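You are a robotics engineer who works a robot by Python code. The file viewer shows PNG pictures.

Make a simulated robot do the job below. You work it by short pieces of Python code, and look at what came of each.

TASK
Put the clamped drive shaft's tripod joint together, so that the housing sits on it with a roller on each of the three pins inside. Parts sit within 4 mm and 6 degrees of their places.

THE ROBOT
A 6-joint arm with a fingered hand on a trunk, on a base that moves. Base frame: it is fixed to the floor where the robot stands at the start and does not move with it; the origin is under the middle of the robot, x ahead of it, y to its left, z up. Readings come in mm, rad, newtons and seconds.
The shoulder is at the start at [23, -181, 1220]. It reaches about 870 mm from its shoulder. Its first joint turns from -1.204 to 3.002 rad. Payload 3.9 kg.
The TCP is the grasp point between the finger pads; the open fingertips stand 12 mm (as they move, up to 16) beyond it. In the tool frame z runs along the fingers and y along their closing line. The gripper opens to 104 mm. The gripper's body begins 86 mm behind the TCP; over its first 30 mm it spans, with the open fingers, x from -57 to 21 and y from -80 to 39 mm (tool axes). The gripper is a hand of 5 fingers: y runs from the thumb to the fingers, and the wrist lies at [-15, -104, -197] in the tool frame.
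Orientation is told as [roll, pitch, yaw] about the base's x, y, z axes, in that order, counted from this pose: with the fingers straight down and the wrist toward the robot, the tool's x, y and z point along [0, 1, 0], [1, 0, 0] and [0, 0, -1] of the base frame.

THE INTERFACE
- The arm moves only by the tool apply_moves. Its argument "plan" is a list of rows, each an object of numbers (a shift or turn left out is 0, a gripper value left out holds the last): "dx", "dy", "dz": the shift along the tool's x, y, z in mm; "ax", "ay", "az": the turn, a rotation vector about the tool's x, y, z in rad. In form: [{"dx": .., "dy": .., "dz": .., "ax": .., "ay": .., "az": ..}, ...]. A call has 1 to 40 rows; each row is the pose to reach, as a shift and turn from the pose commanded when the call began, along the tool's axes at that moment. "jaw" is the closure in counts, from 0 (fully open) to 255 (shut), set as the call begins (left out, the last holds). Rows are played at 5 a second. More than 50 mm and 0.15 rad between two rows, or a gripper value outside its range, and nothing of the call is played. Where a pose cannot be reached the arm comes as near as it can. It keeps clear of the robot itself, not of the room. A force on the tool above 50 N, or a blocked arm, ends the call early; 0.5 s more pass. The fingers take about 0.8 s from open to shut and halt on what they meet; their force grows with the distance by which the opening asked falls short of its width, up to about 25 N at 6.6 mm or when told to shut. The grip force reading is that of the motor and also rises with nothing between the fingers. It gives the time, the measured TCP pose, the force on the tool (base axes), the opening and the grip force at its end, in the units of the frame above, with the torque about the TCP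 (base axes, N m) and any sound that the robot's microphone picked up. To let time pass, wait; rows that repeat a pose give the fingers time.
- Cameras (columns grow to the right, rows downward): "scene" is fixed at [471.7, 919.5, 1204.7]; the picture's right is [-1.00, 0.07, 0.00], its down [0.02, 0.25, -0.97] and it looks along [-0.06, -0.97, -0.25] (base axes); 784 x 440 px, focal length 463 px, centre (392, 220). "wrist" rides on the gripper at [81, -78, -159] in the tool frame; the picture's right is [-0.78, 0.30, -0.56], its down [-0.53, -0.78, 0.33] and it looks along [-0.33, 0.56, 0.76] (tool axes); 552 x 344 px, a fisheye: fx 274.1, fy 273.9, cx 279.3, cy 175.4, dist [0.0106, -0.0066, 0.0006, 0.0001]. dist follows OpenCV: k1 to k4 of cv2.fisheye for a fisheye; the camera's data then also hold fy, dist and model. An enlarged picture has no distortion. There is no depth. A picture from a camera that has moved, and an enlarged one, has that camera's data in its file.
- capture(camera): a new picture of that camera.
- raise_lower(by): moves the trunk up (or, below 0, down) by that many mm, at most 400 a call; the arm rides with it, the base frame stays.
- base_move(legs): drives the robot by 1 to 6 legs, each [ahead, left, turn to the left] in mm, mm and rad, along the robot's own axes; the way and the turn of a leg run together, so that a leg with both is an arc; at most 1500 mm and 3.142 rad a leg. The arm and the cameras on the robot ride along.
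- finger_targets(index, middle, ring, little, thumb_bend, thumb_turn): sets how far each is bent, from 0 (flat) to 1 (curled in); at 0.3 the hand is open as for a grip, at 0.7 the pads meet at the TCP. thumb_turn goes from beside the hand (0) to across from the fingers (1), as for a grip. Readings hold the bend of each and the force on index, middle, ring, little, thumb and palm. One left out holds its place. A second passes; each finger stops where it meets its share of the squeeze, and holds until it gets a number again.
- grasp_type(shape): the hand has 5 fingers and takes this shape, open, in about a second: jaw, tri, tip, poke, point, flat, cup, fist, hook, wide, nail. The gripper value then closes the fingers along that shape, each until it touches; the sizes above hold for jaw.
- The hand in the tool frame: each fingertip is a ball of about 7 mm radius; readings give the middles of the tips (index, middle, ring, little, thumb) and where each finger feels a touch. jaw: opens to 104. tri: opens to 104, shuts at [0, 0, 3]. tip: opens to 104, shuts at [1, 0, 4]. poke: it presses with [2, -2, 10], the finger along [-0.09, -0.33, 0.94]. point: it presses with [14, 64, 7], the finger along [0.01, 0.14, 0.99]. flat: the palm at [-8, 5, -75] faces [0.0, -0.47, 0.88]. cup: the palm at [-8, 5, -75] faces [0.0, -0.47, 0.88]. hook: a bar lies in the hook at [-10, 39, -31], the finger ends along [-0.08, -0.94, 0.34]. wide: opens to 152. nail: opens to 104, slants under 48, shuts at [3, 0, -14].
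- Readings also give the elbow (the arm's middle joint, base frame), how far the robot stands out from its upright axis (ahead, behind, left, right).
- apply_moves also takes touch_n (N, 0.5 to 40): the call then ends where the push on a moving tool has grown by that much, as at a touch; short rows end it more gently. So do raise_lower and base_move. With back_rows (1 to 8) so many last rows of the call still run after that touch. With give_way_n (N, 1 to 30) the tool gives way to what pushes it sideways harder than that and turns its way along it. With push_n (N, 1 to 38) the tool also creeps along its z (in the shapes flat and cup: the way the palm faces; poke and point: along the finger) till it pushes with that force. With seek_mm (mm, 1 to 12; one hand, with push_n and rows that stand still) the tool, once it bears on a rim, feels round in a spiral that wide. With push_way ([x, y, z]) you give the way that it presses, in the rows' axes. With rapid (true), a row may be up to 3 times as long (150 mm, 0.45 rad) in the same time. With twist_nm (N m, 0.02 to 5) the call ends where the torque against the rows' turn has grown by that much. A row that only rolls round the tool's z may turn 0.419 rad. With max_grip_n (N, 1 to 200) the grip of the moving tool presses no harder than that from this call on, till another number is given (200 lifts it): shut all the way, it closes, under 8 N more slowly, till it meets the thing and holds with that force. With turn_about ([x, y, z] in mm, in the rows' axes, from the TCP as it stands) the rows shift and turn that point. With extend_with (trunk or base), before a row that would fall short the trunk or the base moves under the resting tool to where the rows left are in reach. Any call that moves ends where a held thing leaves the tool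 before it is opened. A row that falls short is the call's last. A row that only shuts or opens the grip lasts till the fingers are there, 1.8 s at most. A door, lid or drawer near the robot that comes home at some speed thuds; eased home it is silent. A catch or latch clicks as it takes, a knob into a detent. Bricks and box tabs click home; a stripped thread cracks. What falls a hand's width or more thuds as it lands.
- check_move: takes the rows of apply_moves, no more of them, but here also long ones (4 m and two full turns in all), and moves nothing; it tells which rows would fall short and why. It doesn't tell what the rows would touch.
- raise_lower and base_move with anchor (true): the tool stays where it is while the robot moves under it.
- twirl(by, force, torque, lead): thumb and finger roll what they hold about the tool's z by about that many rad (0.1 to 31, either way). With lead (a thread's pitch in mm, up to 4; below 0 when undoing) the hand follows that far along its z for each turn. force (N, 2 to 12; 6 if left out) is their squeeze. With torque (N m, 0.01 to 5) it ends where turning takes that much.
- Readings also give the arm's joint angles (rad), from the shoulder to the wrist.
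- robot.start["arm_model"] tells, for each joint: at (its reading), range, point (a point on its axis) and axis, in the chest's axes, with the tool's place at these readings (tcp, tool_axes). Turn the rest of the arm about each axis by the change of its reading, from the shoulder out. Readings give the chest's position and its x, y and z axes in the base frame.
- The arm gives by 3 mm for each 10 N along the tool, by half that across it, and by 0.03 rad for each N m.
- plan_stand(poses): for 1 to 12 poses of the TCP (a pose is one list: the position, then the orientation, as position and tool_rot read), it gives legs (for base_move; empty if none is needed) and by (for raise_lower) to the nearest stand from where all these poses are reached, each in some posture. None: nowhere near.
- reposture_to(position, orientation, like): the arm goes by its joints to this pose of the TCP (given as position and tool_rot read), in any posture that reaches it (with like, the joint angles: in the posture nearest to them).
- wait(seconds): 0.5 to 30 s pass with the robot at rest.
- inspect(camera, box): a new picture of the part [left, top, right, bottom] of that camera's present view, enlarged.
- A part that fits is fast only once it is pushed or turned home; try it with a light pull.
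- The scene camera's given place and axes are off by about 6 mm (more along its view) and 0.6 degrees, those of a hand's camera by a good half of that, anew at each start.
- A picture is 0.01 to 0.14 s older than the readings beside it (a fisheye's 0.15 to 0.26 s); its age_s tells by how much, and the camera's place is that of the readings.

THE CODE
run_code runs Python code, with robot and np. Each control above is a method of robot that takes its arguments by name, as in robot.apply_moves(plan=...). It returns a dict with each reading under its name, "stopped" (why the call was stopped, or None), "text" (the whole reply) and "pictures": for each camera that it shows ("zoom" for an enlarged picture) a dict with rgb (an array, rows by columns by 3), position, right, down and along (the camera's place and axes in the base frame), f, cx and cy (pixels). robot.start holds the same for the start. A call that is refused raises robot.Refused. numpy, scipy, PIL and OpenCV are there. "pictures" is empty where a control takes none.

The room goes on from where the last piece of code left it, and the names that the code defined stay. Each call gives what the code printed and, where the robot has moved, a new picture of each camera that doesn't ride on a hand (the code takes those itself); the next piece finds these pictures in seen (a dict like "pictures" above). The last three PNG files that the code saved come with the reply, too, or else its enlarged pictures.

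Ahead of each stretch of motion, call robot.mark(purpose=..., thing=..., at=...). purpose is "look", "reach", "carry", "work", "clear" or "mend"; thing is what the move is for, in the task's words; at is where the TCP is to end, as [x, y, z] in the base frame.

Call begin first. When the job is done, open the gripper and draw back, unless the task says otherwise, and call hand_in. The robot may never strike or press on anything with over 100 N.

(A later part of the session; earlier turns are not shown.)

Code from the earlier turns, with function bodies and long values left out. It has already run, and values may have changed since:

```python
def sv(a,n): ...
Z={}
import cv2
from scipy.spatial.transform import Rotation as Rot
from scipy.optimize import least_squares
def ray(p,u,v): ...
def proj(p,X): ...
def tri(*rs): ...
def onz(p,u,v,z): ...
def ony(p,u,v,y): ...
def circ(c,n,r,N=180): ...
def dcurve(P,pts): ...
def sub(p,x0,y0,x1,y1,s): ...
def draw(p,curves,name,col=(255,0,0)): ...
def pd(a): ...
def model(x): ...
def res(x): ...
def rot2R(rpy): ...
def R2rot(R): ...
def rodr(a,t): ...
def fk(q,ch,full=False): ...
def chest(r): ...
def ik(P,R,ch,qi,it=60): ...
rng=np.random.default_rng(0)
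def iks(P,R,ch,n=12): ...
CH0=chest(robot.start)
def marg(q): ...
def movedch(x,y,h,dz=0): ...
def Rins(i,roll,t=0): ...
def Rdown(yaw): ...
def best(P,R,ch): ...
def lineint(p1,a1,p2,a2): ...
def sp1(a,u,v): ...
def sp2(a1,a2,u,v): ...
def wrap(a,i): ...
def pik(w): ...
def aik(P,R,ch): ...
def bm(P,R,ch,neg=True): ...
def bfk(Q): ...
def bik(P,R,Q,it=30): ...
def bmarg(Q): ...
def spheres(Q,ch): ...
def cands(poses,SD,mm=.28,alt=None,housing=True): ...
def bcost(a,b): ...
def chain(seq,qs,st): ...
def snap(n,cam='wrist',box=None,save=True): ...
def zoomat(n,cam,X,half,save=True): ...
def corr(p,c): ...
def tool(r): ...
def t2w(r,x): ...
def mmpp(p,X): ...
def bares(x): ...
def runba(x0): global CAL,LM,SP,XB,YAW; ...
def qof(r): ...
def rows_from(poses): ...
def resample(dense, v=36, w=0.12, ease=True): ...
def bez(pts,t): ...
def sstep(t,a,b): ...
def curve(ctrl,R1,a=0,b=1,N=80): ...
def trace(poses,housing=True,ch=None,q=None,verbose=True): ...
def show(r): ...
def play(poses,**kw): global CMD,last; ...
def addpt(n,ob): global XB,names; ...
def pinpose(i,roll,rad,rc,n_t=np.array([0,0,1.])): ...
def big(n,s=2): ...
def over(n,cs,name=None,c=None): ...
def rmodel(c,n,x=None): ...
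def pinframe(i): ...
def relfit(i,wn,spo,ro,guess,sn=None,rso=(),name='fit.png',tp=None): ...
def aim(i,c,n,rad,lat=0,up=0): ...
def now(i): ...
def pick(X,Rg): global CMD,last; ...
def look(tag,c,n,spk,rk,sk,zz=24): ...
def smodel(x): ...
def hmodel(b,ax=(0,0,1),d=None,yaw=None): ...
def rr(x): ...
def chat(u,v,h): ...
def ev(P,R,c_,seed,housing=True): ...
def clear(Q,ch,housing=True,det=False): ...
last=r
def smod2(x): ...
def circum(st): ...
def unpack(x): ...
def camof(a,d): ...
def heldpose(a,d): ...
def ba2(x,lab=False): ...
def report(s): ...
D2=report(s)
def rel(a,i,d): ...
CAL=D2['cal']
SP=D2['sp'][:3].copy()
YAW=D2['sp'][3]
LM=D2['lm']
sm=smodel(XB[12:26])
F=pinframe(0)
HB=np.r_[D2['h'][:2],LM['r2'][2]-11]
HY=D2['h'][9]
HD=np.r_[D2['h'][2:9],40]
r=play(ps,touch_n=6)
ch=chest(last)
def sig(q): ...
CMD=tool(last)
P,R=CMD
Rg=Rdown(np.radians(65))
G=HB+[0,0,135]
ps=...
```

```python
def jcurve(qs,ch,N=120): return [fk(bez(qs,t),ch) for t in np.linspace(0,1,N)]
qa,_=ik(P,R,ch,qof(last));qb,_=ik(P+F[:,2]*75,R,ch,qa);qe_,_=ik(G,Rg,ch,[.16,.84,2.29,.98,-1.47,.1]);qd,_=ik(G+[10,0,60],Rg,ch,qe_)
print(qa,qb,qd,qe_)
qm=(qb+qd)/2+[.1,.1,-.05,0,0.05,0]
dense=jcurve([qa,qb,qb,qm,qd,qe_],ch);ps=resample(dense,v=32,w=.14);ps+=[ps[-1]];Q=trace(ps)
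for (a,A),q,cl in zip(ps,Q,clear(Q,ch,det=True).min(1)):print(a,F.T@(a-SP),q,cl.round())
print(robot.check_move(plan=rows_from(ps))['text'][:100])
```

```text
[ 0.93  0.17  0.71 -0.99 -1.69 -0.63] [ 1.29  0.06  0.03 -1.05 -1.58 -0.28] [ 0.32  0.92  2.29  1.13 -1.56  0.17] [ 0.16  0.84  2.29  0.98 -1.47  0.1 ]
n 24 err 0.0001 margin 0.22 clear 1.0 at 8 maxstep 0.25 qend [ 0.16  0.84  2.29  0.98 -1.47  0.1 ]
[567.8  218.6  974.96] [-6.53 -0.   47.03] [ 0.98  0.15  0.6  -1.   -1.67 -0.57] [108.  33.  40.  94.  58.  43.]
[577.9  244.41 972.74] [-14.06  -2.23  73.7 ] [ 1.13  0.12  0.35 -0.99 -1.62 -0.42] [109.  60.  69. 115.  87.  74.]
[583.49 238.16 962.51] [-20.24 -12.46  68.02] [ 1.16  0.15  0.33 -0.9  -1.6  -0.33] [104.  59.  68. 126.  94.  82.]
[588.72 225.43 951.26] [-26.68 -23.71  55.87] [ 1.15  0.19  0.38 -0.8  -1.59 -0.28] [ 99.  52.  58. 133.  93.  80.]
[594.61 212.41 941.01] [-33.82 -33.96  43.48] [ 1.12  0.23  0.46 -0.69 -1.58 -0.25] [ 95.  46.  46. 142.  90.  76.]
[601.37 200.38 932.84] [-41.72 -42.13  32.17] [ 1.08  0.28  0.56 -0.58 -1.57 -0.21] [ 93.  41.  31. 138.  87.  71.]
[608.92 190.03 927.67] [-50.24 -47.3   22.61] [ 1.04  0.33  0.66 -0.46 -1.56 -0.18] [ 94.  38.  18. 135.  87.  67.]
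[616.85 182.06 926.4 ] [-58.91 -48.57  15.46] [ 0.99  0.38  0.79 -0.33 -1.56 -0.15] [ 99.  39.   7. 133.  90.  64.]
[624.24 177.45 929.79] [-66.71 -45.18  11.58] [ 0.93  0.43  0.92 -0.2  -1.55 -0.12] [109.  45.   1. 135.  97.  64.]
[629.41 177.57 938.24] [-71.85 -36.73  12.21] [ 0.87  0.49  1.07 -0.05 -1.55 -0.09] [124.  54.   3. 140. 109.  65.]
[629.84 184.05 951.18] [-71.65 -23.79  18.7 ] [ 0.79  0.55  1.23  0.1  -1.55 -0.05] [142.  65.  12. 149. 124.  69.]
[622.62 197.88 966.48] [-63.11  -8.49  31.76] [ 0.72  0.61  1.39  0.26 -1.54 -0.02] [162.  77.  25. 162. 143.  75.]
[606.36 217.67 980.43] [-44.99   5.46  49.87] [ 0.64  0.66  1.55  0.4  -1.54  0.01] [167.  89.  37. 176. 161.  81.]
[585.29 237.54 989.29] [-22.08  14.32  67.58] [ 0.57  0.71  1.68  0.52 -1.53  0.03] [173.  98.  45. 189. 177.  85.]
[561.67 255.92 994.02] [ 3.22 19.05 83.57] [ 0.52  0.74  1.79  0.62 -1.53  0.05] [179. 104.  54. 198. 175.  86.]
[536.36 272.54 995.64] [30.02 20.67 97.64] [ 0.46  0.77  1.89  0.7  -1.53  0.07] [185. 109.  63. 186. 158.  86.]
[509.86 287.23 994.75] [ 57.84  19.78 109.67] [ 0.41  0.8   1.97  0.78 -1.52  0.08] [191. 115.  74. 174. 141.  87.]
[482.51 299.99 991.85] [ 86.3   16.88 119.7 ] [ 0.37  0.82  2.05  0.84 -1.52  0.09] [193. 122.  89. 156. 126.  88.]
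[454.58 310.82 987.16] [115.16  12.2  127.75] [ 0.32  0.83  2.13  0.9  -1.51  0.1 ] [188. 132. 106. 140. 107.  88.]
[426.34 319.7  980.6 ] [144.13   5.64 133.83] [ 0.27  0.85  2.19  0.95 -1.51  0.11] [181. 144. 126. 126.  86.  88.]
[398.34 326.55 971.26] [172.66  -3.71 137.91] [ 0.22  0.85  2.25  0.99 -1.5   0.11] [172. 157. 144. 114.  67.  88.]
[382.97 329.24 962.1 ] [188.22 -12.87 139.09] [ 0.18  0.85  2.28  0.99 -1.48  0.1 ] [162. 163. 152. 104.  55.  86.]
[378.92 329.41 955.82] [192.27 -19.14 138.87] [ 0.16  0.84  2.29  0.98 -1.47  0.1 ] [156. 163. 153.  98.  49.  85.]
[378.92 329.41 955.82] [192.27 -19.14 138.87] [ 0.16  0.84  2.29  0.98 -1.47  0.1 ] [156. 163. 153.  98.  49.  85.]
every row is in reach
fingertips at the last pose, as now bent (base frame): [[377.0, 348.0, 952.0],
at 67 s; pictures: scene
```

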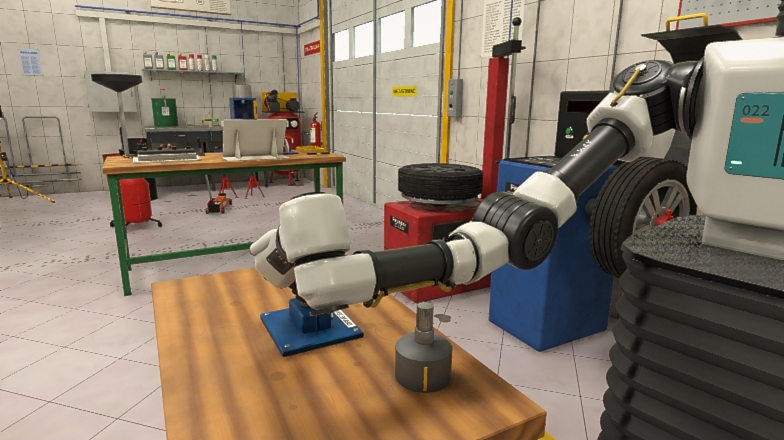

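```python
def slerp(A,Bm,t): return A@Rot.from_rotvec(Rot.from_matrix(A.T@Bm).as_rotvec()*t).as_matrix()
def curve2(ctrl,Rmid,R1,a,b,N=60):
    P0,Rc=CMD;o=[]
    for t in np.linspace(0,1,N):
        s_=sstep(t,a,b);o.append((bez([P0]+list(ctrl),t),slerp(slerp(Rc,Rmid,s_),slerp(Rmid,R1,s_),s_)))
    return o
resu=[]
for k in range(70):
    c2=np.array([rng.uniform(520,620),rng.uniform(260,350),rng.uniform(950,1040)]);ym=rng.uniform(10,55);a=rng.uniform(.05,.15);b=rng.uniform(.6,1)
    ps=resample(curve2([P+F[:,2]*75,c2,G+[25,0,60],G],Rdown(np.radians(ym)),Rg,a,b,30),v=32,w=.14);Q=trace(ps,verbose=False)
    cl=clear(Q,ch,det=True).min((0,1));near=min(np.hypot(*(x[0]-SP)[:2]) for x in ps[2:])
    if bmarg(Q).min()>.15 and cl[:5].min()>28 and cl[5]>10: resu.append((np.abs(np.diff(Q,axis=0)).sum(),len(ps),c2,ym,a,b,bmarg(Q).min(),cl.round(),near))
resu.sort(key=lambda x:x[0])
for x in resu[:5]:print(x)
_,_,c2,ym,a,b=resu[0][:6]
ps=resample(curve2([P+F[:,2]*75,c2,G+[25,0,60],G],Rdown(np.radians(ym)),Rg,a,b),v=30,w=.13);ps+=[ps[-1]];Q=trace(ps)
for (a_,A),q,cl in zip(ps,Q,clear(Q,ch,det=True).min(1)):print(a_,F.T@(a_-SP),q,cl.round())
print(robot.check_move(plan=rows_from(ps))['text'][:30])
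```

```text
(np.float64(7.216232455378872), 21, array([607.52, 344.75, 973.57]), 10.544563705248672, 0.09830084134337994, 0.6730849030649112, np.float64(0.17058470144545534), array([109.,  32.,  40.,  92.,  49.,  27.]), np.float64(86.00298478535127))
n 23 err 0.0001 margin 0.17 clear 27.0 at 10 maxstep 0.19 qend [ 0.16  0.84  2.29  0.98 -1.47  0.1 ]
[563.97 219.22 975.79] [-2.66  0.82 47.27] [ 0.96  0.15  0.64 -1.01 -1.69 -0.59] [109.  32.  39.  92.  55.  39.]
[567.34 245.75 975.97] [-3.42  1.01 74.01] [ 1.05  0.11  0.51 -0.99 -1.67 -0.51] [111.  58.  66. 109.  74.  57.]
[567.97 256.54 976.26] [-2.99  1.3  84.81] [ 1.06  0.11  0.57 -0.91 -1.69 -0.47] [117.  72.  78. 127.  81.  59.]
[567.86 263.89 976.57] [-2.16  1.61 92.11] [ 1.05  0.12  0.66 -0.83 -1.7  -0.44] [124.  81.  87. 130.  85.  58.]
[567.33 270.06 976.92] [-1.03  1.95 98.2 ] [ 1.03  0.13  0.76 -0.74 -1.73 -0.41] [130.  90.  89. 132.  86.  54.]
[566.35 275.55 977.32] [  0.48   2.35 103.56] [ 1.01  0.14  0.88 -0.64 -1.75 -0.38] [137.  97.  90. 132.  86.  49.]
[564.98 280.71 977.76] [  2.35   2.79 108.56] [ 0.98  0.16  1.   -0.53 -1.78 -0.35] [144. 103.  89. 132.  86.  43.]
[563.1  285.66 978.28] [  4.7    3.31 113.31] [ 0.95  0.19  1.12 -0.42 -1.8  -0.31] [150. 109.  89. 128.  85.  37.]
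[560.62 290.53 978.87] [  7.64   3.9  117.91] [ 0.91  0.22  1.24 -0.29 -1.82 -0.27] [155. 113.  87. 123.  84.  32.]
[557.37 295.39 979.56] [ 11.35   4.59 122.43] [ 0.86  0.27  1.36 -0.14 -1.83 -0.22] [148. 114.  86. 121.  86.  28.]
[553.15 300.3  980.37] [ 16.03   5.4  126.91] [ 0.81  0.32  1.48  0.02 -1.83 -0.16] [142. 114.  85. 122.  90.  27.]
[547.52 305.26 981.32] [ 22.12   6.36 131.29] [ 0.75  0.39  1.59  0.21 -1.81 -0.1 ] [139. 114.  85. 130. 101.  32.]
[540.29 310.15 982.41] [ 29.79   7.44 135.46] [ 0.69  0.47  1.68  0.4  -1.77 -0.06] [142. 115.  87. 140. 118.  42.]
[531.24 314.76 983.58] [ 39.25   8.61 139.16] [ 0.63  0.55  1.75  0.59 -1.72 -0.05] [149. 118.  88. 155. 138.  55.]
[520.22 318.96 984.76] [ 50.63   9.79 142.26] [ 0.59  0.62  1.79  0.75 -1.67 -0.08] [158. 122.  92. 170. 139.  68.]
[506.04 322.88 985.92] [ 65.12  10.95 144.78] [ 0.56  0.67  1.83  0.89 -1.64 -0.13] [166. 128.  98. 163. 133.  77.]
[482.14 327.07 986.94] [ 89.31  11.97 146.61] [ 0.51  0.71  1.9   1.   -1.63 -0.16] [174. 137. 109. 151. 124.  83.]
[452.92 329.62 986.3 ] [118.65  11.33 146.3 ] [ 0.43  0.75  2.02  1.02 -1.61 -0.08] [182. 145. 122. 138. 106.  83.]
[423.83 330.35 982.61] [147.67   7.64 144.19] [ 0.35  0.8   2.14  1.03 -1.58  0.  ] [183. 154. 135. 128.  88.  85.]
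[396.14 329.91 973.21] [175.18  -1.76 141.05] [ 0.24  0.84  2.24  1.03 -1.52  0.08] [173. 161. 148. 115.  69.  87.]
[382.64 329.48 962.12] [188.57 -12.85 139.3 ] [ 0.18  0.85  2.28  1.   -1.48  0.1 ] [162. 163. 153. 104.  55.  86.]
[378.92 329.41 955.82] [192.27 -19.15 138.87] [ 0.16  0.84  2.29  0.98 -1.47  0.1 ] [156. 163. 153.  98.  49.  85.]
[378.92 329.41 955.82] [192.27 -19.15 138.87] [ 0.16  0.84  2.29  0.98 -1.47  0.1 ] [156. 163. 153.  98.  49.  85.]
every row is in reach
fingerti
at 67 s; pictures: scene
```

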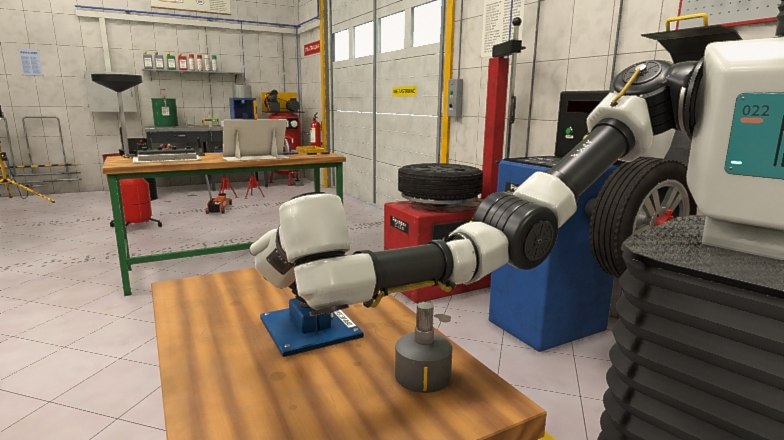

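```python
robot.mark(purpose='clear',thing='third roller',at=list(P+F[:,2]*45))
r=play([(P+F[:,2]*1.,R)],jaw=138);assert r['gripper_width']>38
robot.mark(purpose='reach',thing='housing',at=list(HB+[0,0,90]))
r=play(ps)
zoomat('s21','scene',SP,19,False);big('s21',1.5);over('s21x',[sm[k] for k in('R0f','R0i','R1g','R2g','e0')])
zoomat('w21','wrist',HB+[0,0,80],70,False);big('w21');over('w21x',hmodel(HB,yaw=HY).values())
zoomat('s21h','scene',HB+[0,0,95],55,False);over('s21h',list(hmodel(HB,yaw=HY).values())+[circ(t2w(last,last['fingertips'][k]),Z['s21h']['along'],7) for k in (0,1,4)])
```

```text
{'clock': 68.1, 'position': [562.9, 204.9, 976.4], 'tool_rot': [-1.526, 0.792, -0.085], 'contact_force': [-0.1, 0.3, 0.4], 'wrist_torque': [0.03, -0.02, -0.05], 'gripper_width': 48.3, 'finger_force': 0.1, 'finger forces': [0.1, 0.0, 0.0, 0.0, 0.0, 0.1], 'stopped': None}
[[9.6, 31.2, 4.3], [-9.2, 31.0, 3.2]] [0.1, -31.6, 2.4] [0.918, 0.166, 0.0, 0.738, -0.998, -1.709, -0.641]
[]
{'clock': 73.6, 'position': [380.9, 329.1, 957.0], 'tool_rot': [0.002, -0.002, 1.132], 'contact_force': [0.6, 0.4, -0.3], 'wrist_torque': [0.0, 0.0, -0.03], 'gripper_width': 48.3, 'finger_force': 0.1, 'finger forces': [0.0, 0.0, 0.0, 0.1, 0.0, 0.0], 'stopped': None}
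[[9.6, 31.2, 4.3], [-9.2, 31.0, 3.2]] [0.1, -31.6, 2.4] [0.173, 0.817, 0.0, 2.297, 0.97, -1.504, 0.094]
[]
at 74 s; pictures: scene, s21x.png, w21x.png, s21h.png
```

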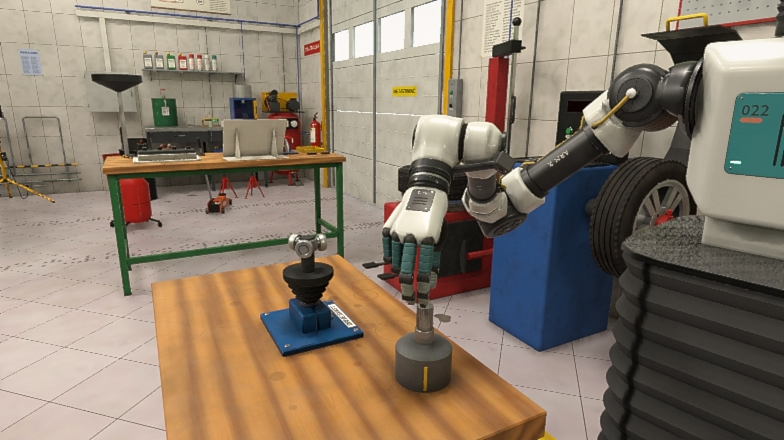

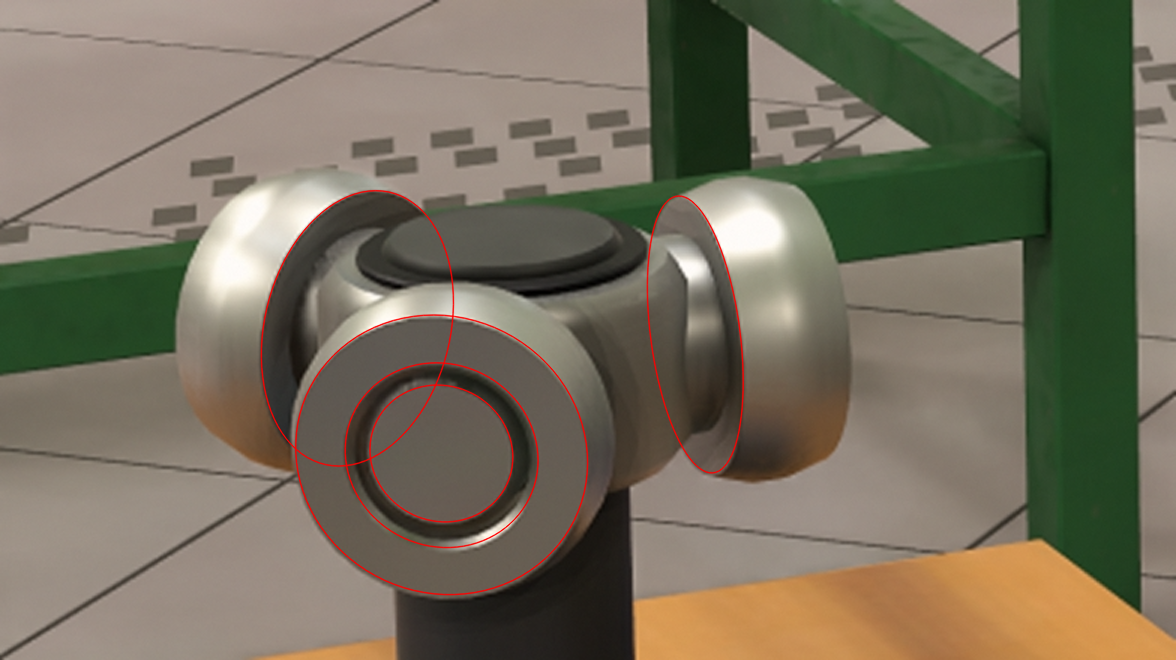

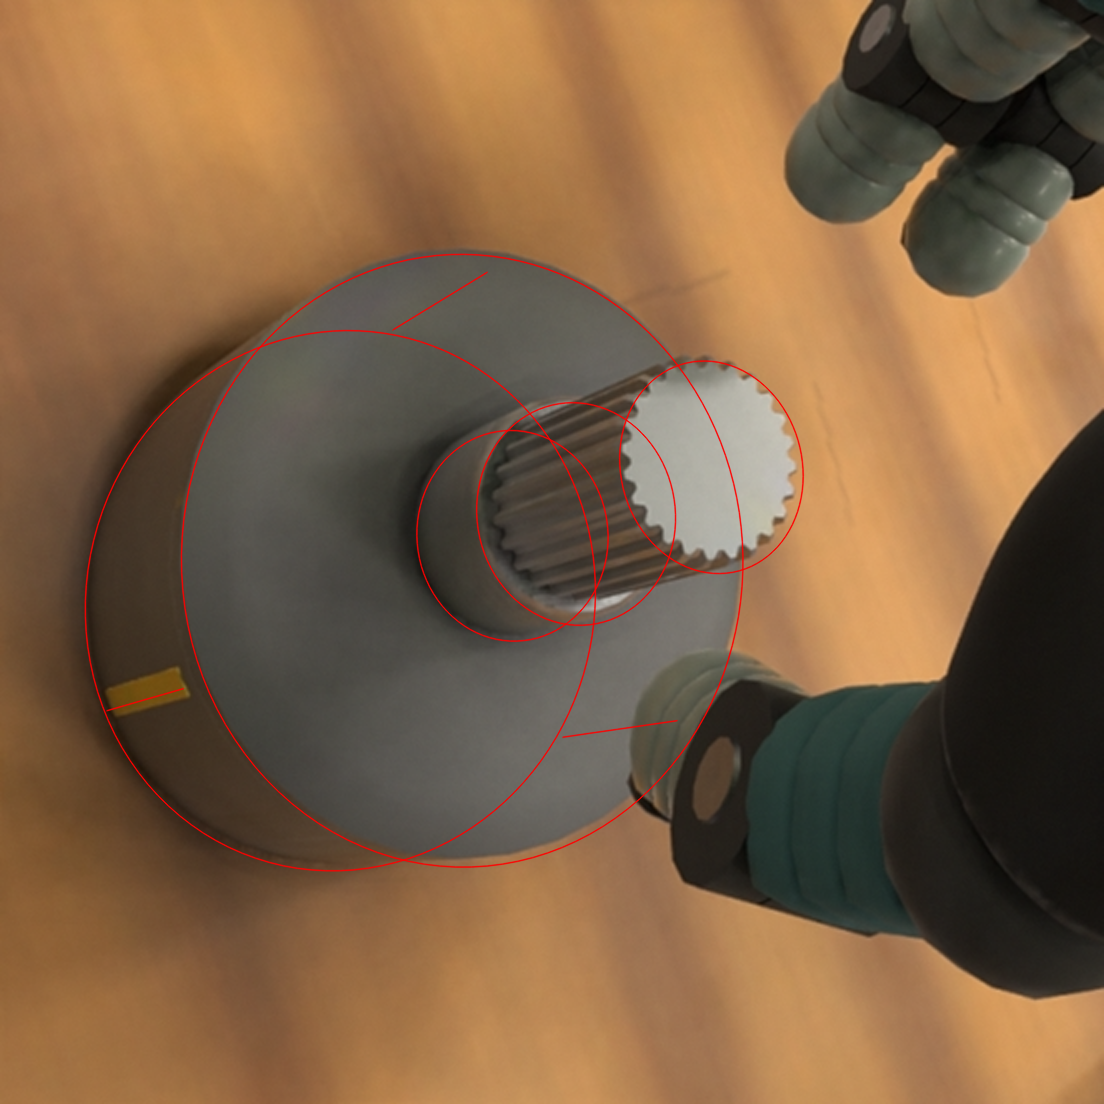

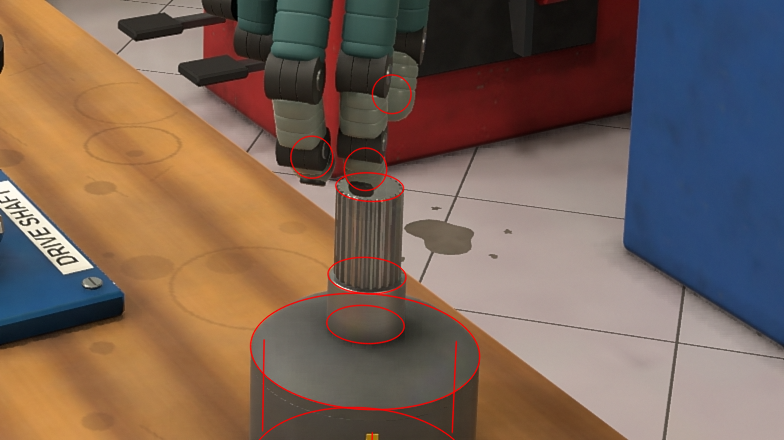

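```python
CMD=tool(last)
G=HB+[-.3,.8,89]
ps=[(np.r_[G[:2],z],Rg) for z in [948,934,920,912,G[2]]]
r=play(ps)
P,R=tool(last);print(P-G);CMD=(P,R)
r=play([(G,Rg)]*7,jaw=255,max_grip_n=200)
zoomat('w22','wrist',HB+[0,0,60],85);zoomat('s22','scene',HB+[0,0,75],58);None
```

```text
{'clock': 74.9, 'position': [376.6, 331.6, 908.6], 'tool_rot': [0.002, -0.002, 1.132], 'contact_force': [0.0, 0.0, 0.7], 'wrist_torque': [-0.01, 0.0, -0.03], 'gripper_width': 48.3, 'finger_force': 0.1, 'finger forces': [0.0, 0.0, 0.0, 0.0, 0.1, 0.1], 'stopped': None}
[[9.6, 31.2, 4.3], [-9.2, 31.0, 3.2]] [0.1, -31.6, 2.4] [0.096, 0.698, 0.0, 2.251, 0.853, -1.47, -0.009]
[]
[-2.02  1.39 -1.22]
{'clock': 76.8, 'position': [378.1, 328.0, 908.8], 'tool_rot': [-0.008, 0.004, 1.134], 'contact_force': [0.1, -0.3, -0.1], 'wrist_torque': [0.0, -0.02, 0.02], 'gripper_width': 16.8, 'finger_force': 18.3, 'finger forces': [7.3, 6.2, 0.0, 0.1, 15.3, 0.0], 'stopped': None}
[[9.0, 16.1, 4.0], [-9.0, 15.1, 4.1]] [-0.1, -14.9, 2.7] [0.096, 0.703, 0.0, 2.251, 0.852, -1.475, -0.01]
[]
at 77 s; pictures: scene, w22.png, s22.png
```

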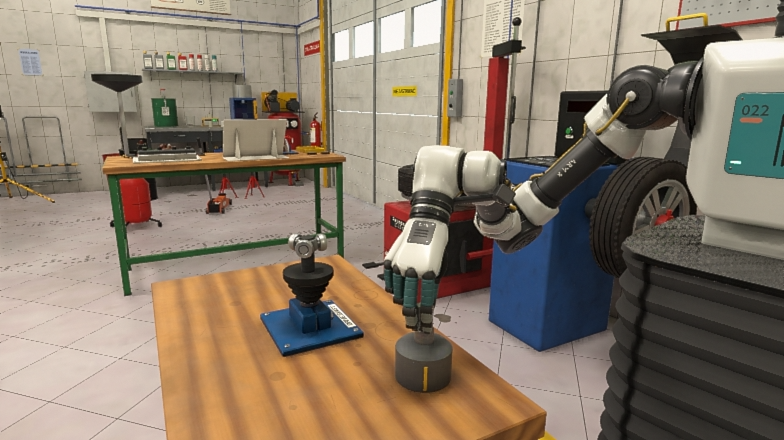

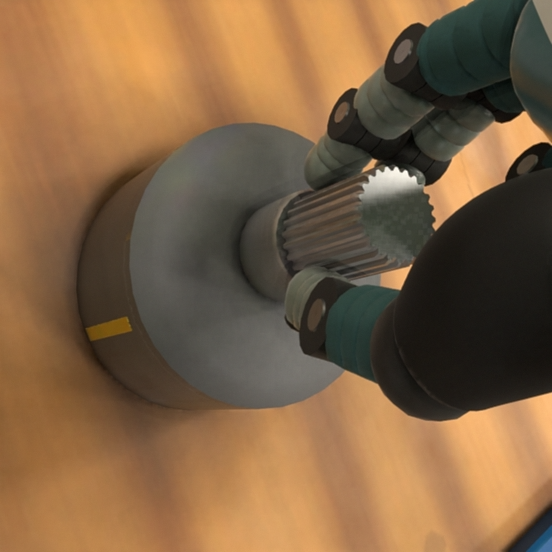

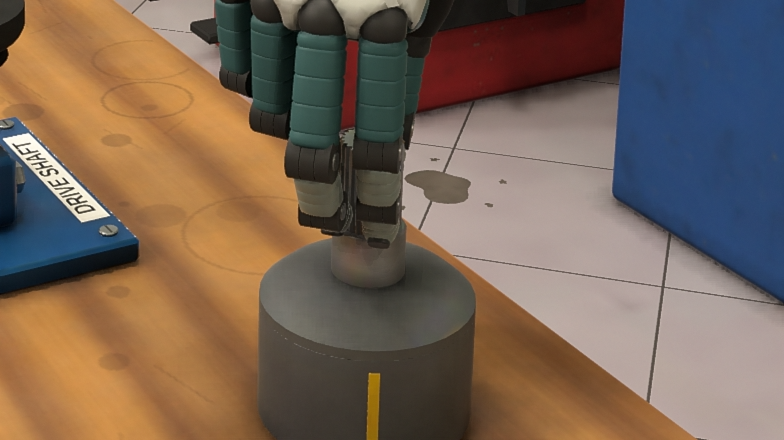

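```python
P,R=tool(last);CMD=(P,R);hb_t=R.T@(HB-P);hax_t=R.T@[0,0,1.];hy_t=R.T@pd(HY);print(hb_t)
robot.mark(purpose='carry',thing='housing',at=list(SP+[0,0,58]))
r=play([(P+[0,0,d],R) for d in [0,1.5,4,8,14,20,24,24]])
def hnow():
    P,R=tool(last);e=R@hy_t;return P+R@hb_t,R@hax_t,np.arctan2(e[1],e[0])
b,ax,yw=hnow();print(b,ax,np.degrees(yw))
zoomat('s23','scene',b+[0,0,40],58,False);big('s23',1.5);over('s23x',hmodel(b,ax,yaw=yw).values())
zoomat('w23','wrist',b+[0,0,60],85,False);big('w23');over('w23x',hmodel(b,ax,yaw=yw).values())
```

```text
[ 0.56  1.98 87.97]
{'clock': 78.6, 'position': [379.6, 329.3, 932.6], 'tool_rot': [-0.008, 0.005, 1.134], 'contact_force': [-0.6, -0.4, -15.3], 'wrist_torque': [0.0, -0.01, 0.0], 'gripper_width': 13.2, 'finger_force': 25.3, 'finger forces': [11.5, 9.3, 0.1, 0.1, 19.6, 0.0], 'stopped': None}
[[9.0, 16.1, 4.0], [-10.7, 14.0, 3.2]] [-0.1, -14.9, 2.7] [0.134, 0.759, 0.0, 2.285, 0.904, -1.501, 0.047]
[]
[380.38 330.63 844.62] [0. 0. 1.] 85.97870508229836
at 79 s; pictures: scene, s23x.png, w23x.png
```

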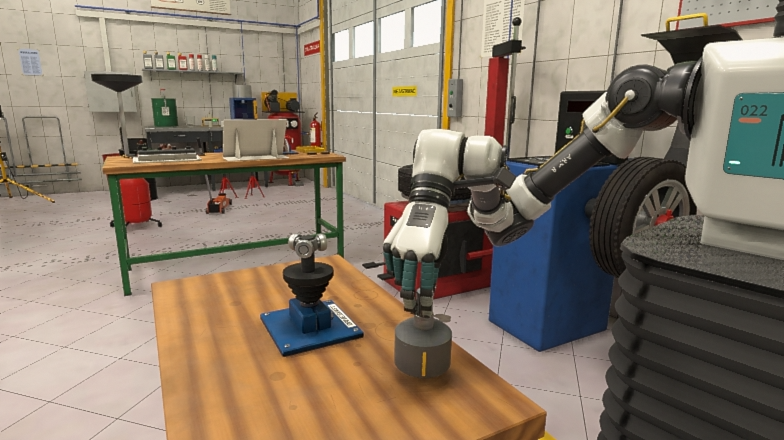

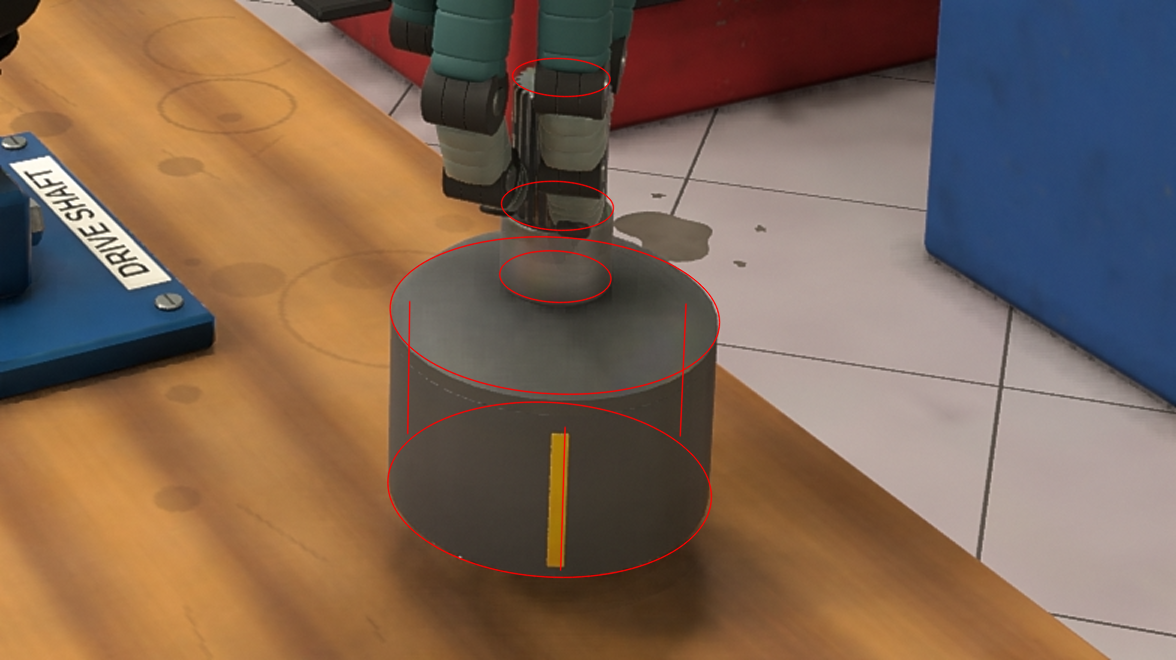

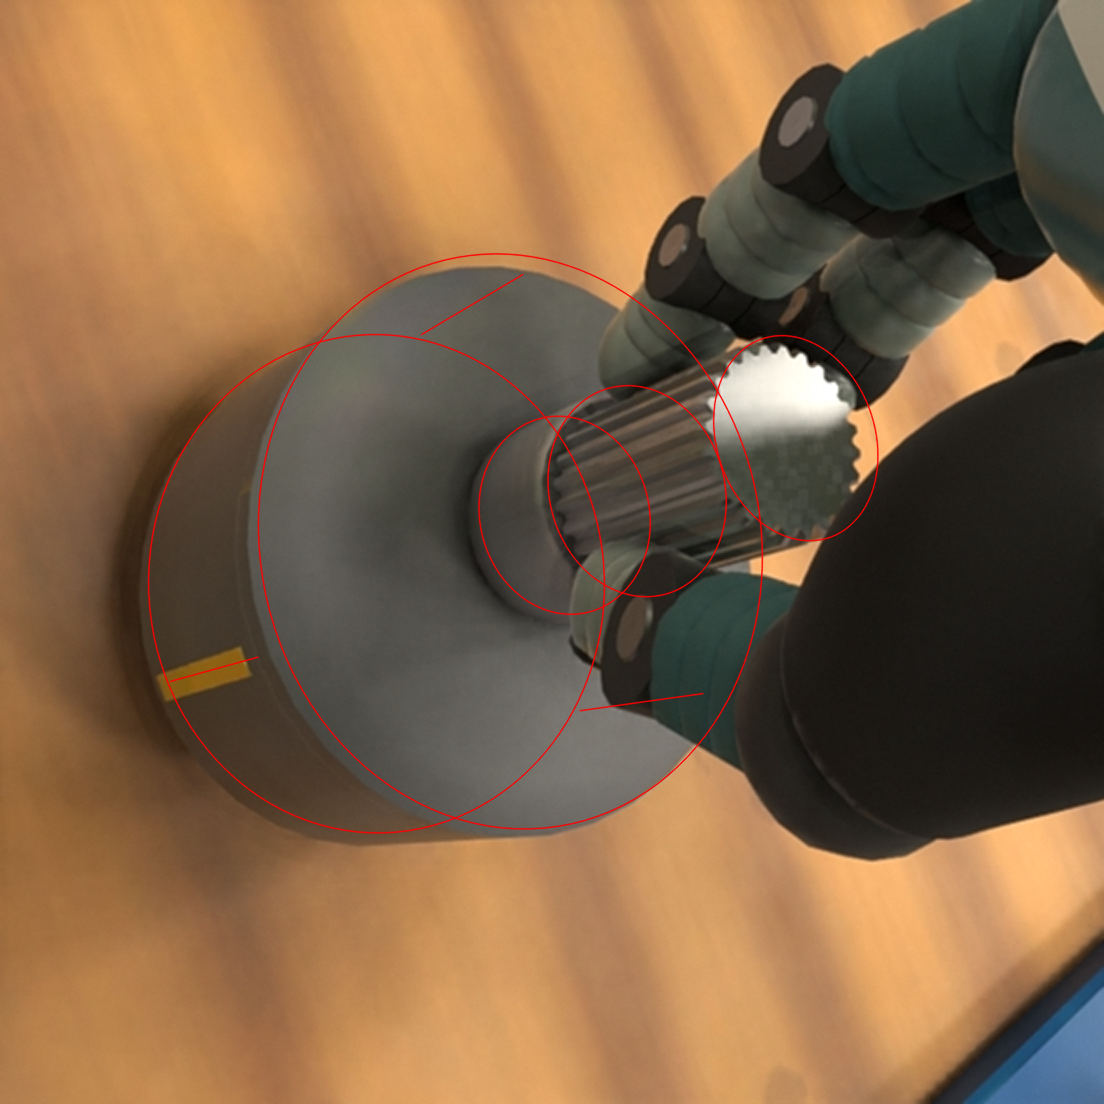

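```python
a=zoomat('wa','wrist',t2w(last,[0,0,-10]),45,False)
r=robot.wait(seconds=1.0);last=r;show(r)
b_=zoomat('wb','wrist',t2w(last,[0,0,-10]),45,False)
print(a['cx'],a['cy'],b_['cx'],b_['cy'],a['f'],b_['f'])
sv(np.hstack([a['rgb'],b_['rgb']]),'cmp.png')
def shift(a,b,box):
    x0,y0,x1,y1=box;A=cv2.cvtColor(a['rgb'],cv2.COLOR_RGB2GRAY).astype(np.float32);Bq=cv2.cvtColor(b['rgb'],cv2.COLOR_RGB2GRAY).astype(np.float32)
    m_=cv2.matchTemplate(Bq,A[y0:y1,x0:x1],cv2.TM_CCOEFF_NORMED);_,v,_,l=cv2.minMaxLoc(m_);return np.array([l[0]-x0-(b['cx']-a['cx']),l[1]-y0-(b['cy']-a['cy'])]),v
print(shift(a,b_,(230,160,380,260)),mmpp(a,t2w(last,[0,0,-20])))
```

```text
{'clock': 79.6, 'position': [379.8, 329.6, 932.5], 'tool_rot': [-0.008, 0.005, 1.134], 'contact_force': [-0.1, -1.2, -15.3], 'wrist_torque': [-0.03, -0.04, -0.02], 'gripper_width': 13.1, 'finger_force': 25.6, 'finger forces': [11.7, 10.1, 0.0, 0.0, 20.0, 0.0], 'stopped': None}
[[9.0, 14.7, 4.4], [-11.5, 14.1, 3.8]] [-0.1, -14.9, 2.7] [0.136, 0.757, 0.0, 2.285, 0.904, -1.503, 0.045]
[]
243.1 -2.4 243.4 -2.4 1601.3 1601.3
(array([-0.3, -1. ]), 0.9953138828277588) 0.1103955763721209
at 80 s; pictures: scene, cmp.png
```

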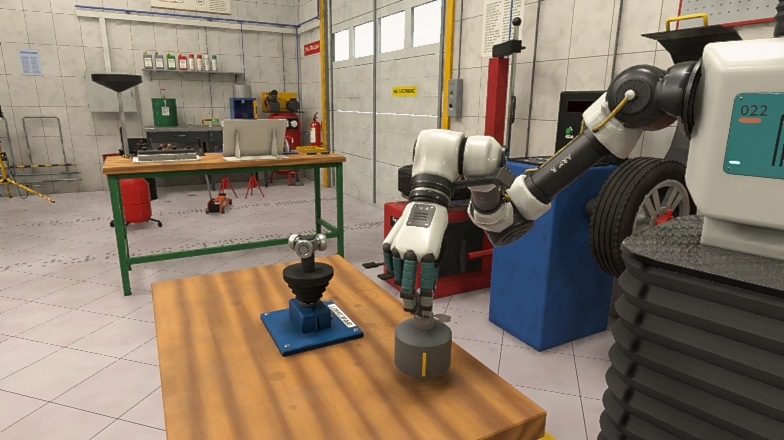

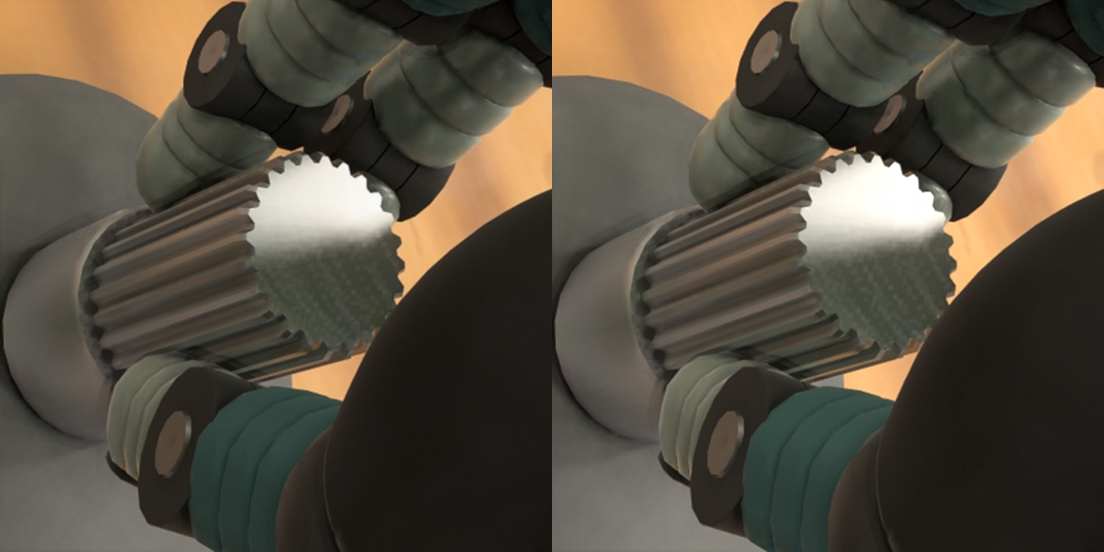

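```python
CMD=tool(last);P,R=CMD;hb_t=hb_t+[0,-1,2]
T=np.r_[SP[:2],1004]-R@hb_t
dense=curve([P+[10,-10,120],(P+T)/2*[1,1,0]+[0,0,T[2]+45],T+[-5,5,35],T],R)
ps=resample(dense,v=22);ps+=[ps[-1]]*2;Q=trace(ps,housing=False)
for (a_,A),q in zip(ps,Q):b=a_+R@hb_t;print(b,np.hypot(*(b-SP)[:2]).round(),q)
print(robot.check_move(plan=rows_from(ps))['text'][:30])
assert all((a_+R@hb_t)[2]>1003 or np.hypot(*(a_-SP)[:2])>100 for a_,A in ps) and bmarg(Q).min()>.1
r=play(ps)
b,ax,yw=hnow();print(b,ax,np.degrees(yw))
zoomat('s24','scene',b+[0,0,10],42,False);big('s24',1.7);over('s24x',list(hmodel(b,ax,yaw=yw).values())+[sm[k] for k in('R0f','R1g','R2g')])
zoomat('w24','wrist',b+[0,0,30],75,False);big('w24');over('w24x',list(hmodel(b,ax,yaw=yw).values())+[sm[k] for k in('R1f','e1')])
```

```text
n 20 err 0.0001 margin 0.22 clear 76.0 at 0 maxstep 0.09 qend [ 0.75  1.1   1.53  1.39 -1.68 -0.42]
[381.13 329.08 851.87] 235.0 [ 0.15  0.77  2.28  0.92 -1.51  0.06]
[384.35 326.06 872.37] 231.0 [ 0.19  0.84  2.29  0.99 -1.5   0.1 ]
[389.13 321.69 892.31] 224.0 [ 0.22  0.93  2.29  1.06 -1.48  0.14]
[395.38 316.04 911.52] 216.0 [ 0.25  1.01  2.29  1.14 -1.46  0.16]
[403.02 309.19 929.8 ] 206.0 [ 0.28  1.09  2.27  1.22 -1.42  0.17]
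[412.   301.17 946.98] 194.0 [ 0.31  1.16  2.24  1.29 -1.4   0.16]
[422.19 292.1  962.9 ] 180.0 [ 0.34  1.22  2.2   1.36 -1.38  0.14]
[433.49 282.06 977.44] 165.0 [ 0.38  1.25  2.16  1.42 -1.39  0.11]
[445.81 271.14 990.43] 148.0 [ 0.43  1.27  2.1   1.46 -1.41  0.06]
[ 459.02  259.43 1001.74] 131.0 [ 0.48  1.26  2.04  1.49 -1.45  0.01]
[ 473.03  247.01 1011.19] 112.0 [ 0.53  1.24  1.97  1.5  -1.5  -0.04]
[ 487.71  234.   1018.59] 92.0 [ 0.59  1.22  1.9   1.49 -1.56 -0.1 ]
[ 502.94  220.5  1023.65] 72.0 [ 0.65  1.19  1.82  1.48 -1.61 -0.16]
[ 518.52  206.67 1025.92] 51.0 [ 0.7   1.16  1.74  1.45 -1.66 -0.23]
[ 534.13  192.78 1024.57] 30.0 [ 0.75  1.13  1.65  1.42 -1.7  -0.3 ]
[ 548.79  179.67 1017.63] 11.0 [ 0.77  1.1   1.57  1.39 -1.71 -0.38]
[ 555.37  173.7  1008.89] 2.0 [ 0.77  1.1   1.54  1.38 -1.7  -0.41]
[ 556.71  172.43 1004.  ] 0.0 [ 0.75  1.1   1.53  1.39 -1.68 -0.42]
[ 556.71  172.43 1004.  ] 0.0 [ 0.75  1.1   1.53  1.39 -1.68 -0.42]
[ 556.71  172.43 1004.  ] 0.0 [ 0.75  1.1   1.53  1.39 -1.68 -0.42]
every row is in reach
fingerti
{'clock': 84.5, 'position': [555.3, 169.9, 1096.2], 'tool_rot': [-0.005, 0.004, 1.136], 'contact_force': [0.3, -0.1, -14.8], 'wrist_torque': [-0.01, -0.02, -0.01], 'gripper_width': 12.5, 'finger_force': 25.1, 'finger forces': [14.9, 13.8, 0.0, 0.0, 20.8, 0.1], 'stopped': None}
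[[8.3, 15.5, 4.1], [-9.1, 14.3, 4.3]] [-0.1, -14.9, 2.7] [0.745, 1.124, 0.0, 1.555, 1.408, -1.679, -0.403]
[]
[ 555.46  170.51 1006.22] [ 0. -0.  1.] 86.0925132303072
at 85 s; pictures: scene, s24x.png, w24x.png
```

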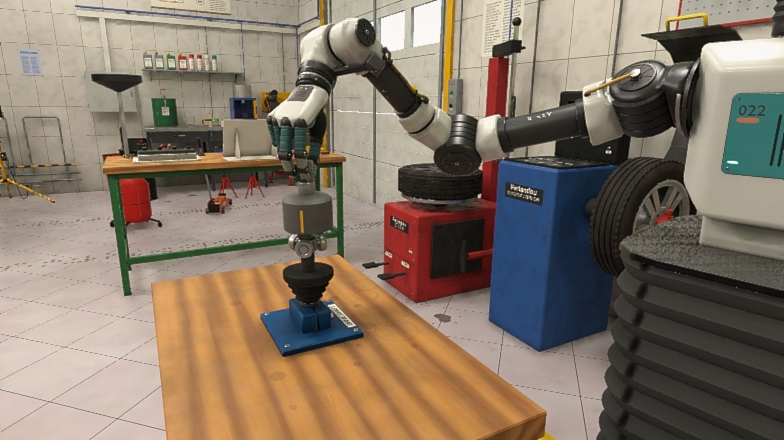

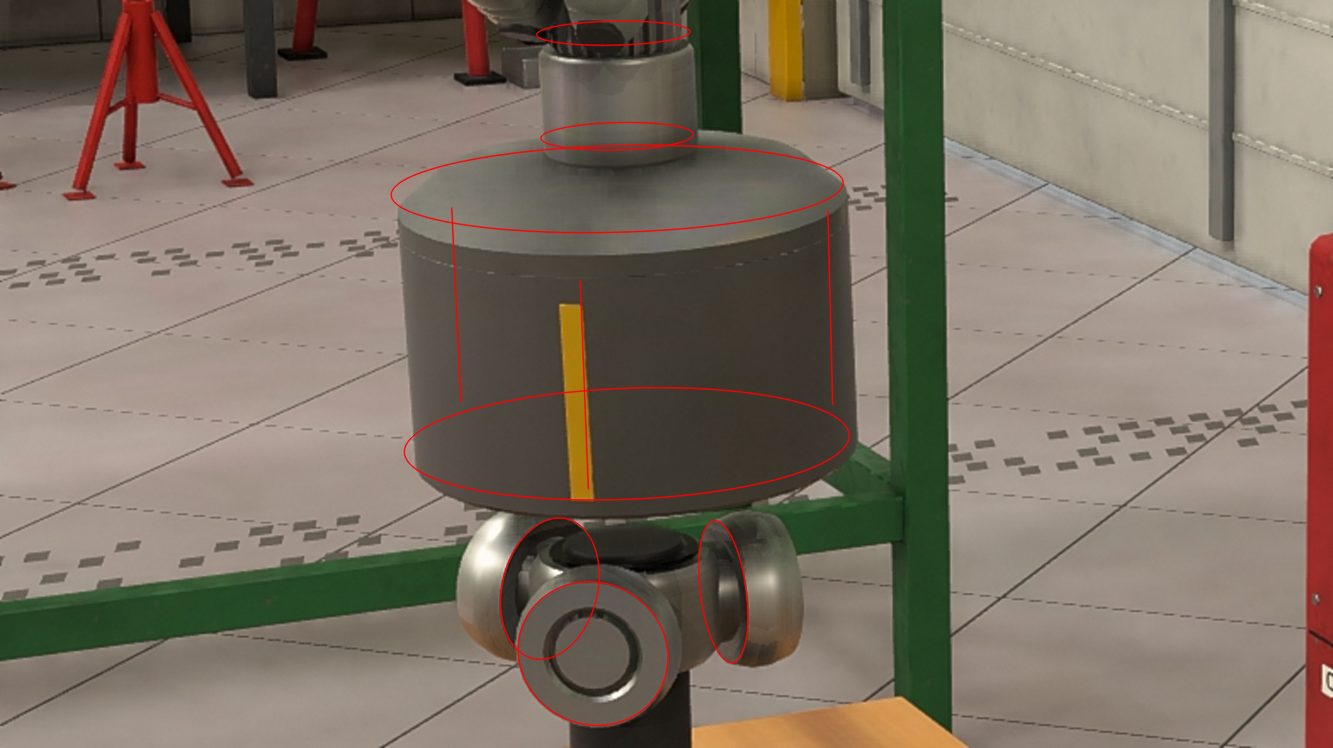

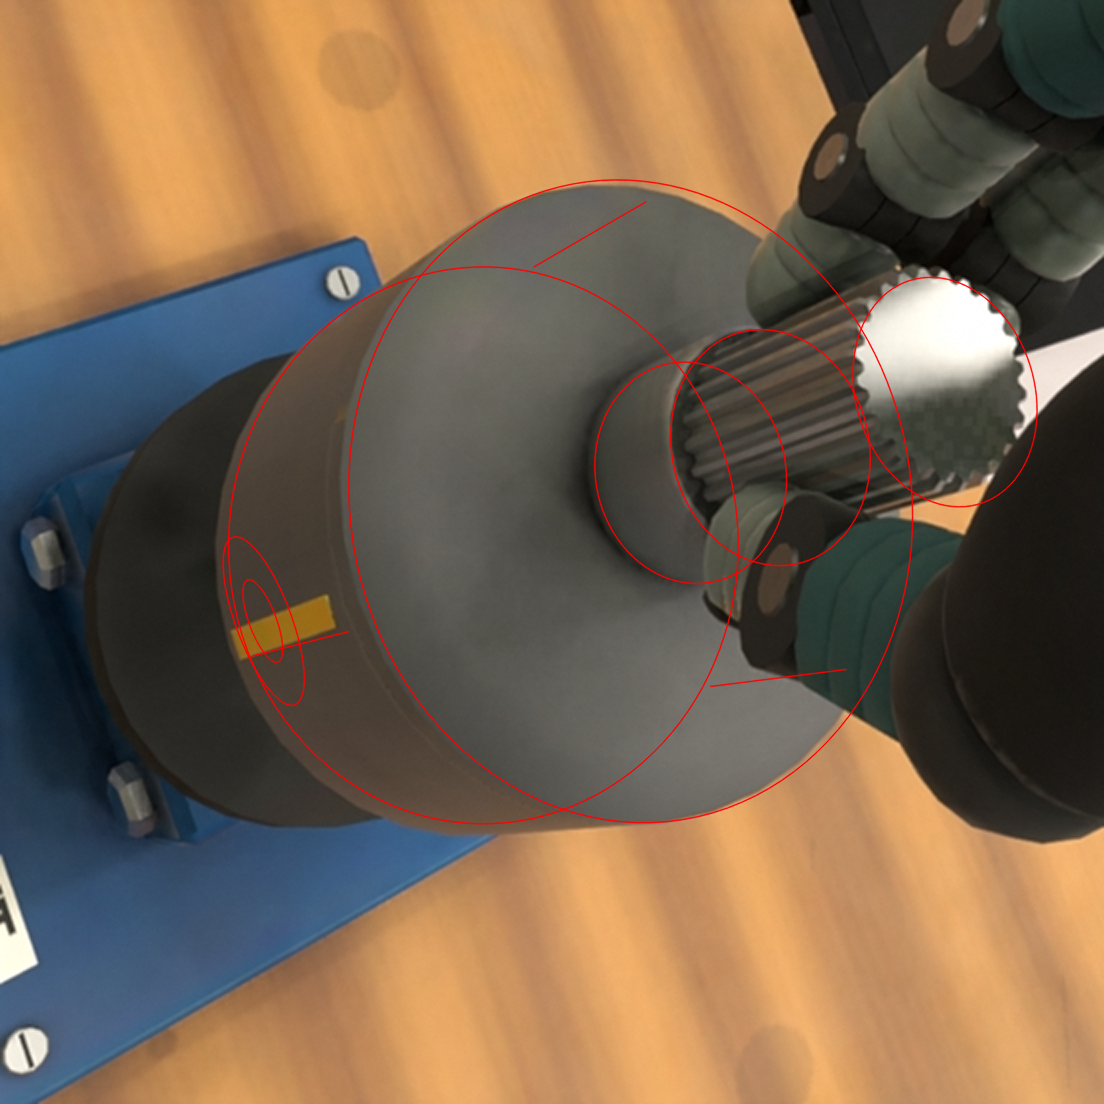

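```python
def gcam(a,g):
    p=corr(Z[a],CAL);P=np.array(Z[a]['state']['position']);D=Rot.from_rotvec(np.array(g[3:])/1000).as_matrix()
    p['position']=P+g[:3]+D@(p['position']-P)
    for k in('right','down','along'):p[k]=D@p[k]
    return p
psp=corr(Z['sp'],CAL);pw1=camof('w1sp',D2)
def rb(x):
    cc=circ(np.r_[SP[:2],x[0]],[0,0,1],x[1]);return np.r_[dcurve(proj(psp,cc),[(206,371),(580,345),(400,419),(470,294),(300,302),(280,412),(520,397)]),dcurve(proj(pw1,cc),[(104,310),(330,113),(518,230),(250,432),(450,366),(150,200)])]
s=least_squares(rb,[929,44]);BT=s.x;print('boot',BT,s.fun.round(1))
def hfit(sn,so,sil,wn,wo,wboot,wscr,b0,yw0):
    ps_=corr(Z[sn],CAL)
    def get(x):
        ax=np.r_[x[9:11]/100,1];ax/=np.linalg.norm(ax);d=HD.copy();d[5]=x[12];b=np.r_[SP[:2]+x[6:8],x[8]];return gcam(wn,x[:6]),b,ax,hmodel(b,ax,d,np.radians(x[11]))
    def rs(x):
        pw,b,ax,hm=get(x);o=[x[:6]/[.7,.7,.7,3,3,3]]
        o+=[dcurve(proj(ps_,hm[k]),v)*mmpp(ps_,b)/.25 for k,v in so.items()]+[dcurve(proj(pw,hm[k]),v)*mmpp(pw,b)/.25 for k,v in wo.items()]
        for u,v in sil:
            o_,r_=ray(ps_,u,v);e=np.cross(r_,ax);o.append([(abs((b-o_)@e)/np.linalg.norm(e)-HD[0])/.2])
        bc=np.r_[SP[:2],BT[0]]
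        if wboot:o.append(dcurve(proj(pw,circ(bc,[0,0,1],BT[1])),wboot)*mmpp(pw,bc)/.4)
        for k,uv in wscr.items(): o.append((proj(pw,LM[k])[0]-uv)*mmpp(pw,LM[k])/.5)
        o.append([(x[12]-11.2)/.5])
        return np.concatenate(o)
    s=least_squares(rs,np.r_[np.zeros(6),b0[:2]-SP[:2],b0[2],0,0,np.degrees(yw0),11.2],loss='soft_l1');sd=np.sqrt(np.diag(np.linalg.inv(s.jac.T@s.jac)))
    print('g',s.x[:6],'\ndx,dy,z',s.x[6:9],'tilt deg',np.degrees(s.x[9:11]/100),'yaw-pin',s.x[11]-np.degrees(YAW),'sd',sd[6:12]);print(s.fun.round(1))
    pw,b,ax,hm=get(s.x);draw(pw,list(hm.values())+[circ(np.r_[SP[:2],BT[0]],[0,0,1],BT[1])],'fit.png');draw(ps_,hm.values(),'sfit.png');return b,ax,np.radians(s.x[11])
print({k:proj(corr(Z['w24x'],CAL),LM[k])[0] for k in 'ABCD'})
b,ax,yw=hfit('s24x',{'u':[(398,214),(848,204),(620,255),(480,246),(770,241)],'b':[(620,517),(500,509),(780,500)],'n1':[(540,57),(695,50)],'n0':[(620,167)],'y0':[(570.5,310),(582,495)]},[(402,300),(410,440),(851,280),(856,430)],
 'w24x',{'u':[(342,480),(600,185),(620,820),(400,680),(760,235),(830,725)],'b':[(216,540),(270,370),(270,720),(400,822)],'s':[(857,370),(925,269),(1025,400),(960,479)],'y1':[(240,643),(330,612)]},[(97,600),(130,470),(200,388),(150,745),(230,812)],{'B':(342,283),'D':(26,1049)},b-[0,0,3],yw)
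```

```text
boot [929.19  42.94] [-0.6 -0.9  0.1 -1.1  1.8 -0.1  0.8 -2.3  1.3 -0.  -1.9  3.3  2.7]
{'A': array([526.64, 767.64]), 'B': array([343.49, 282.33]), 'C': array([-172.77,  451.33]), 'D': array([  28.39, 1045.02])}
g [-0.44 -0.06 -1.78  1.84 -5.03 -0.15] 
dx,dy,z [  -2.57   -2.95 1003.36] tilt deg [0.66 1.47] yaw-pin -2.0773960257796347 sd [0.13 0.38 0.24 0.34 0.31 0.24]
[-0.6 -0.1 -2.5  0.6 -1.7 -0.1 -0.8  1.5  0.2 -2.   2.9 -1.9 -2.6  2.   1.9  1.6 -0.9 -0.8  0.4 -0.  -1.7  0.2  0.1 -0.6 -1.8  0.9  4.7 -0.8  0.6
 -1.   0.3  0.9 -0.3 -0.2  0.5  0.5  1.5 -0.3 -0.4 -0.6 -0.2  1.1 -1.5  0.9 -0.  -0.4 -0.2 -0.  -0.3]
at 85 s; pictures: fit.png, sfit.png
```

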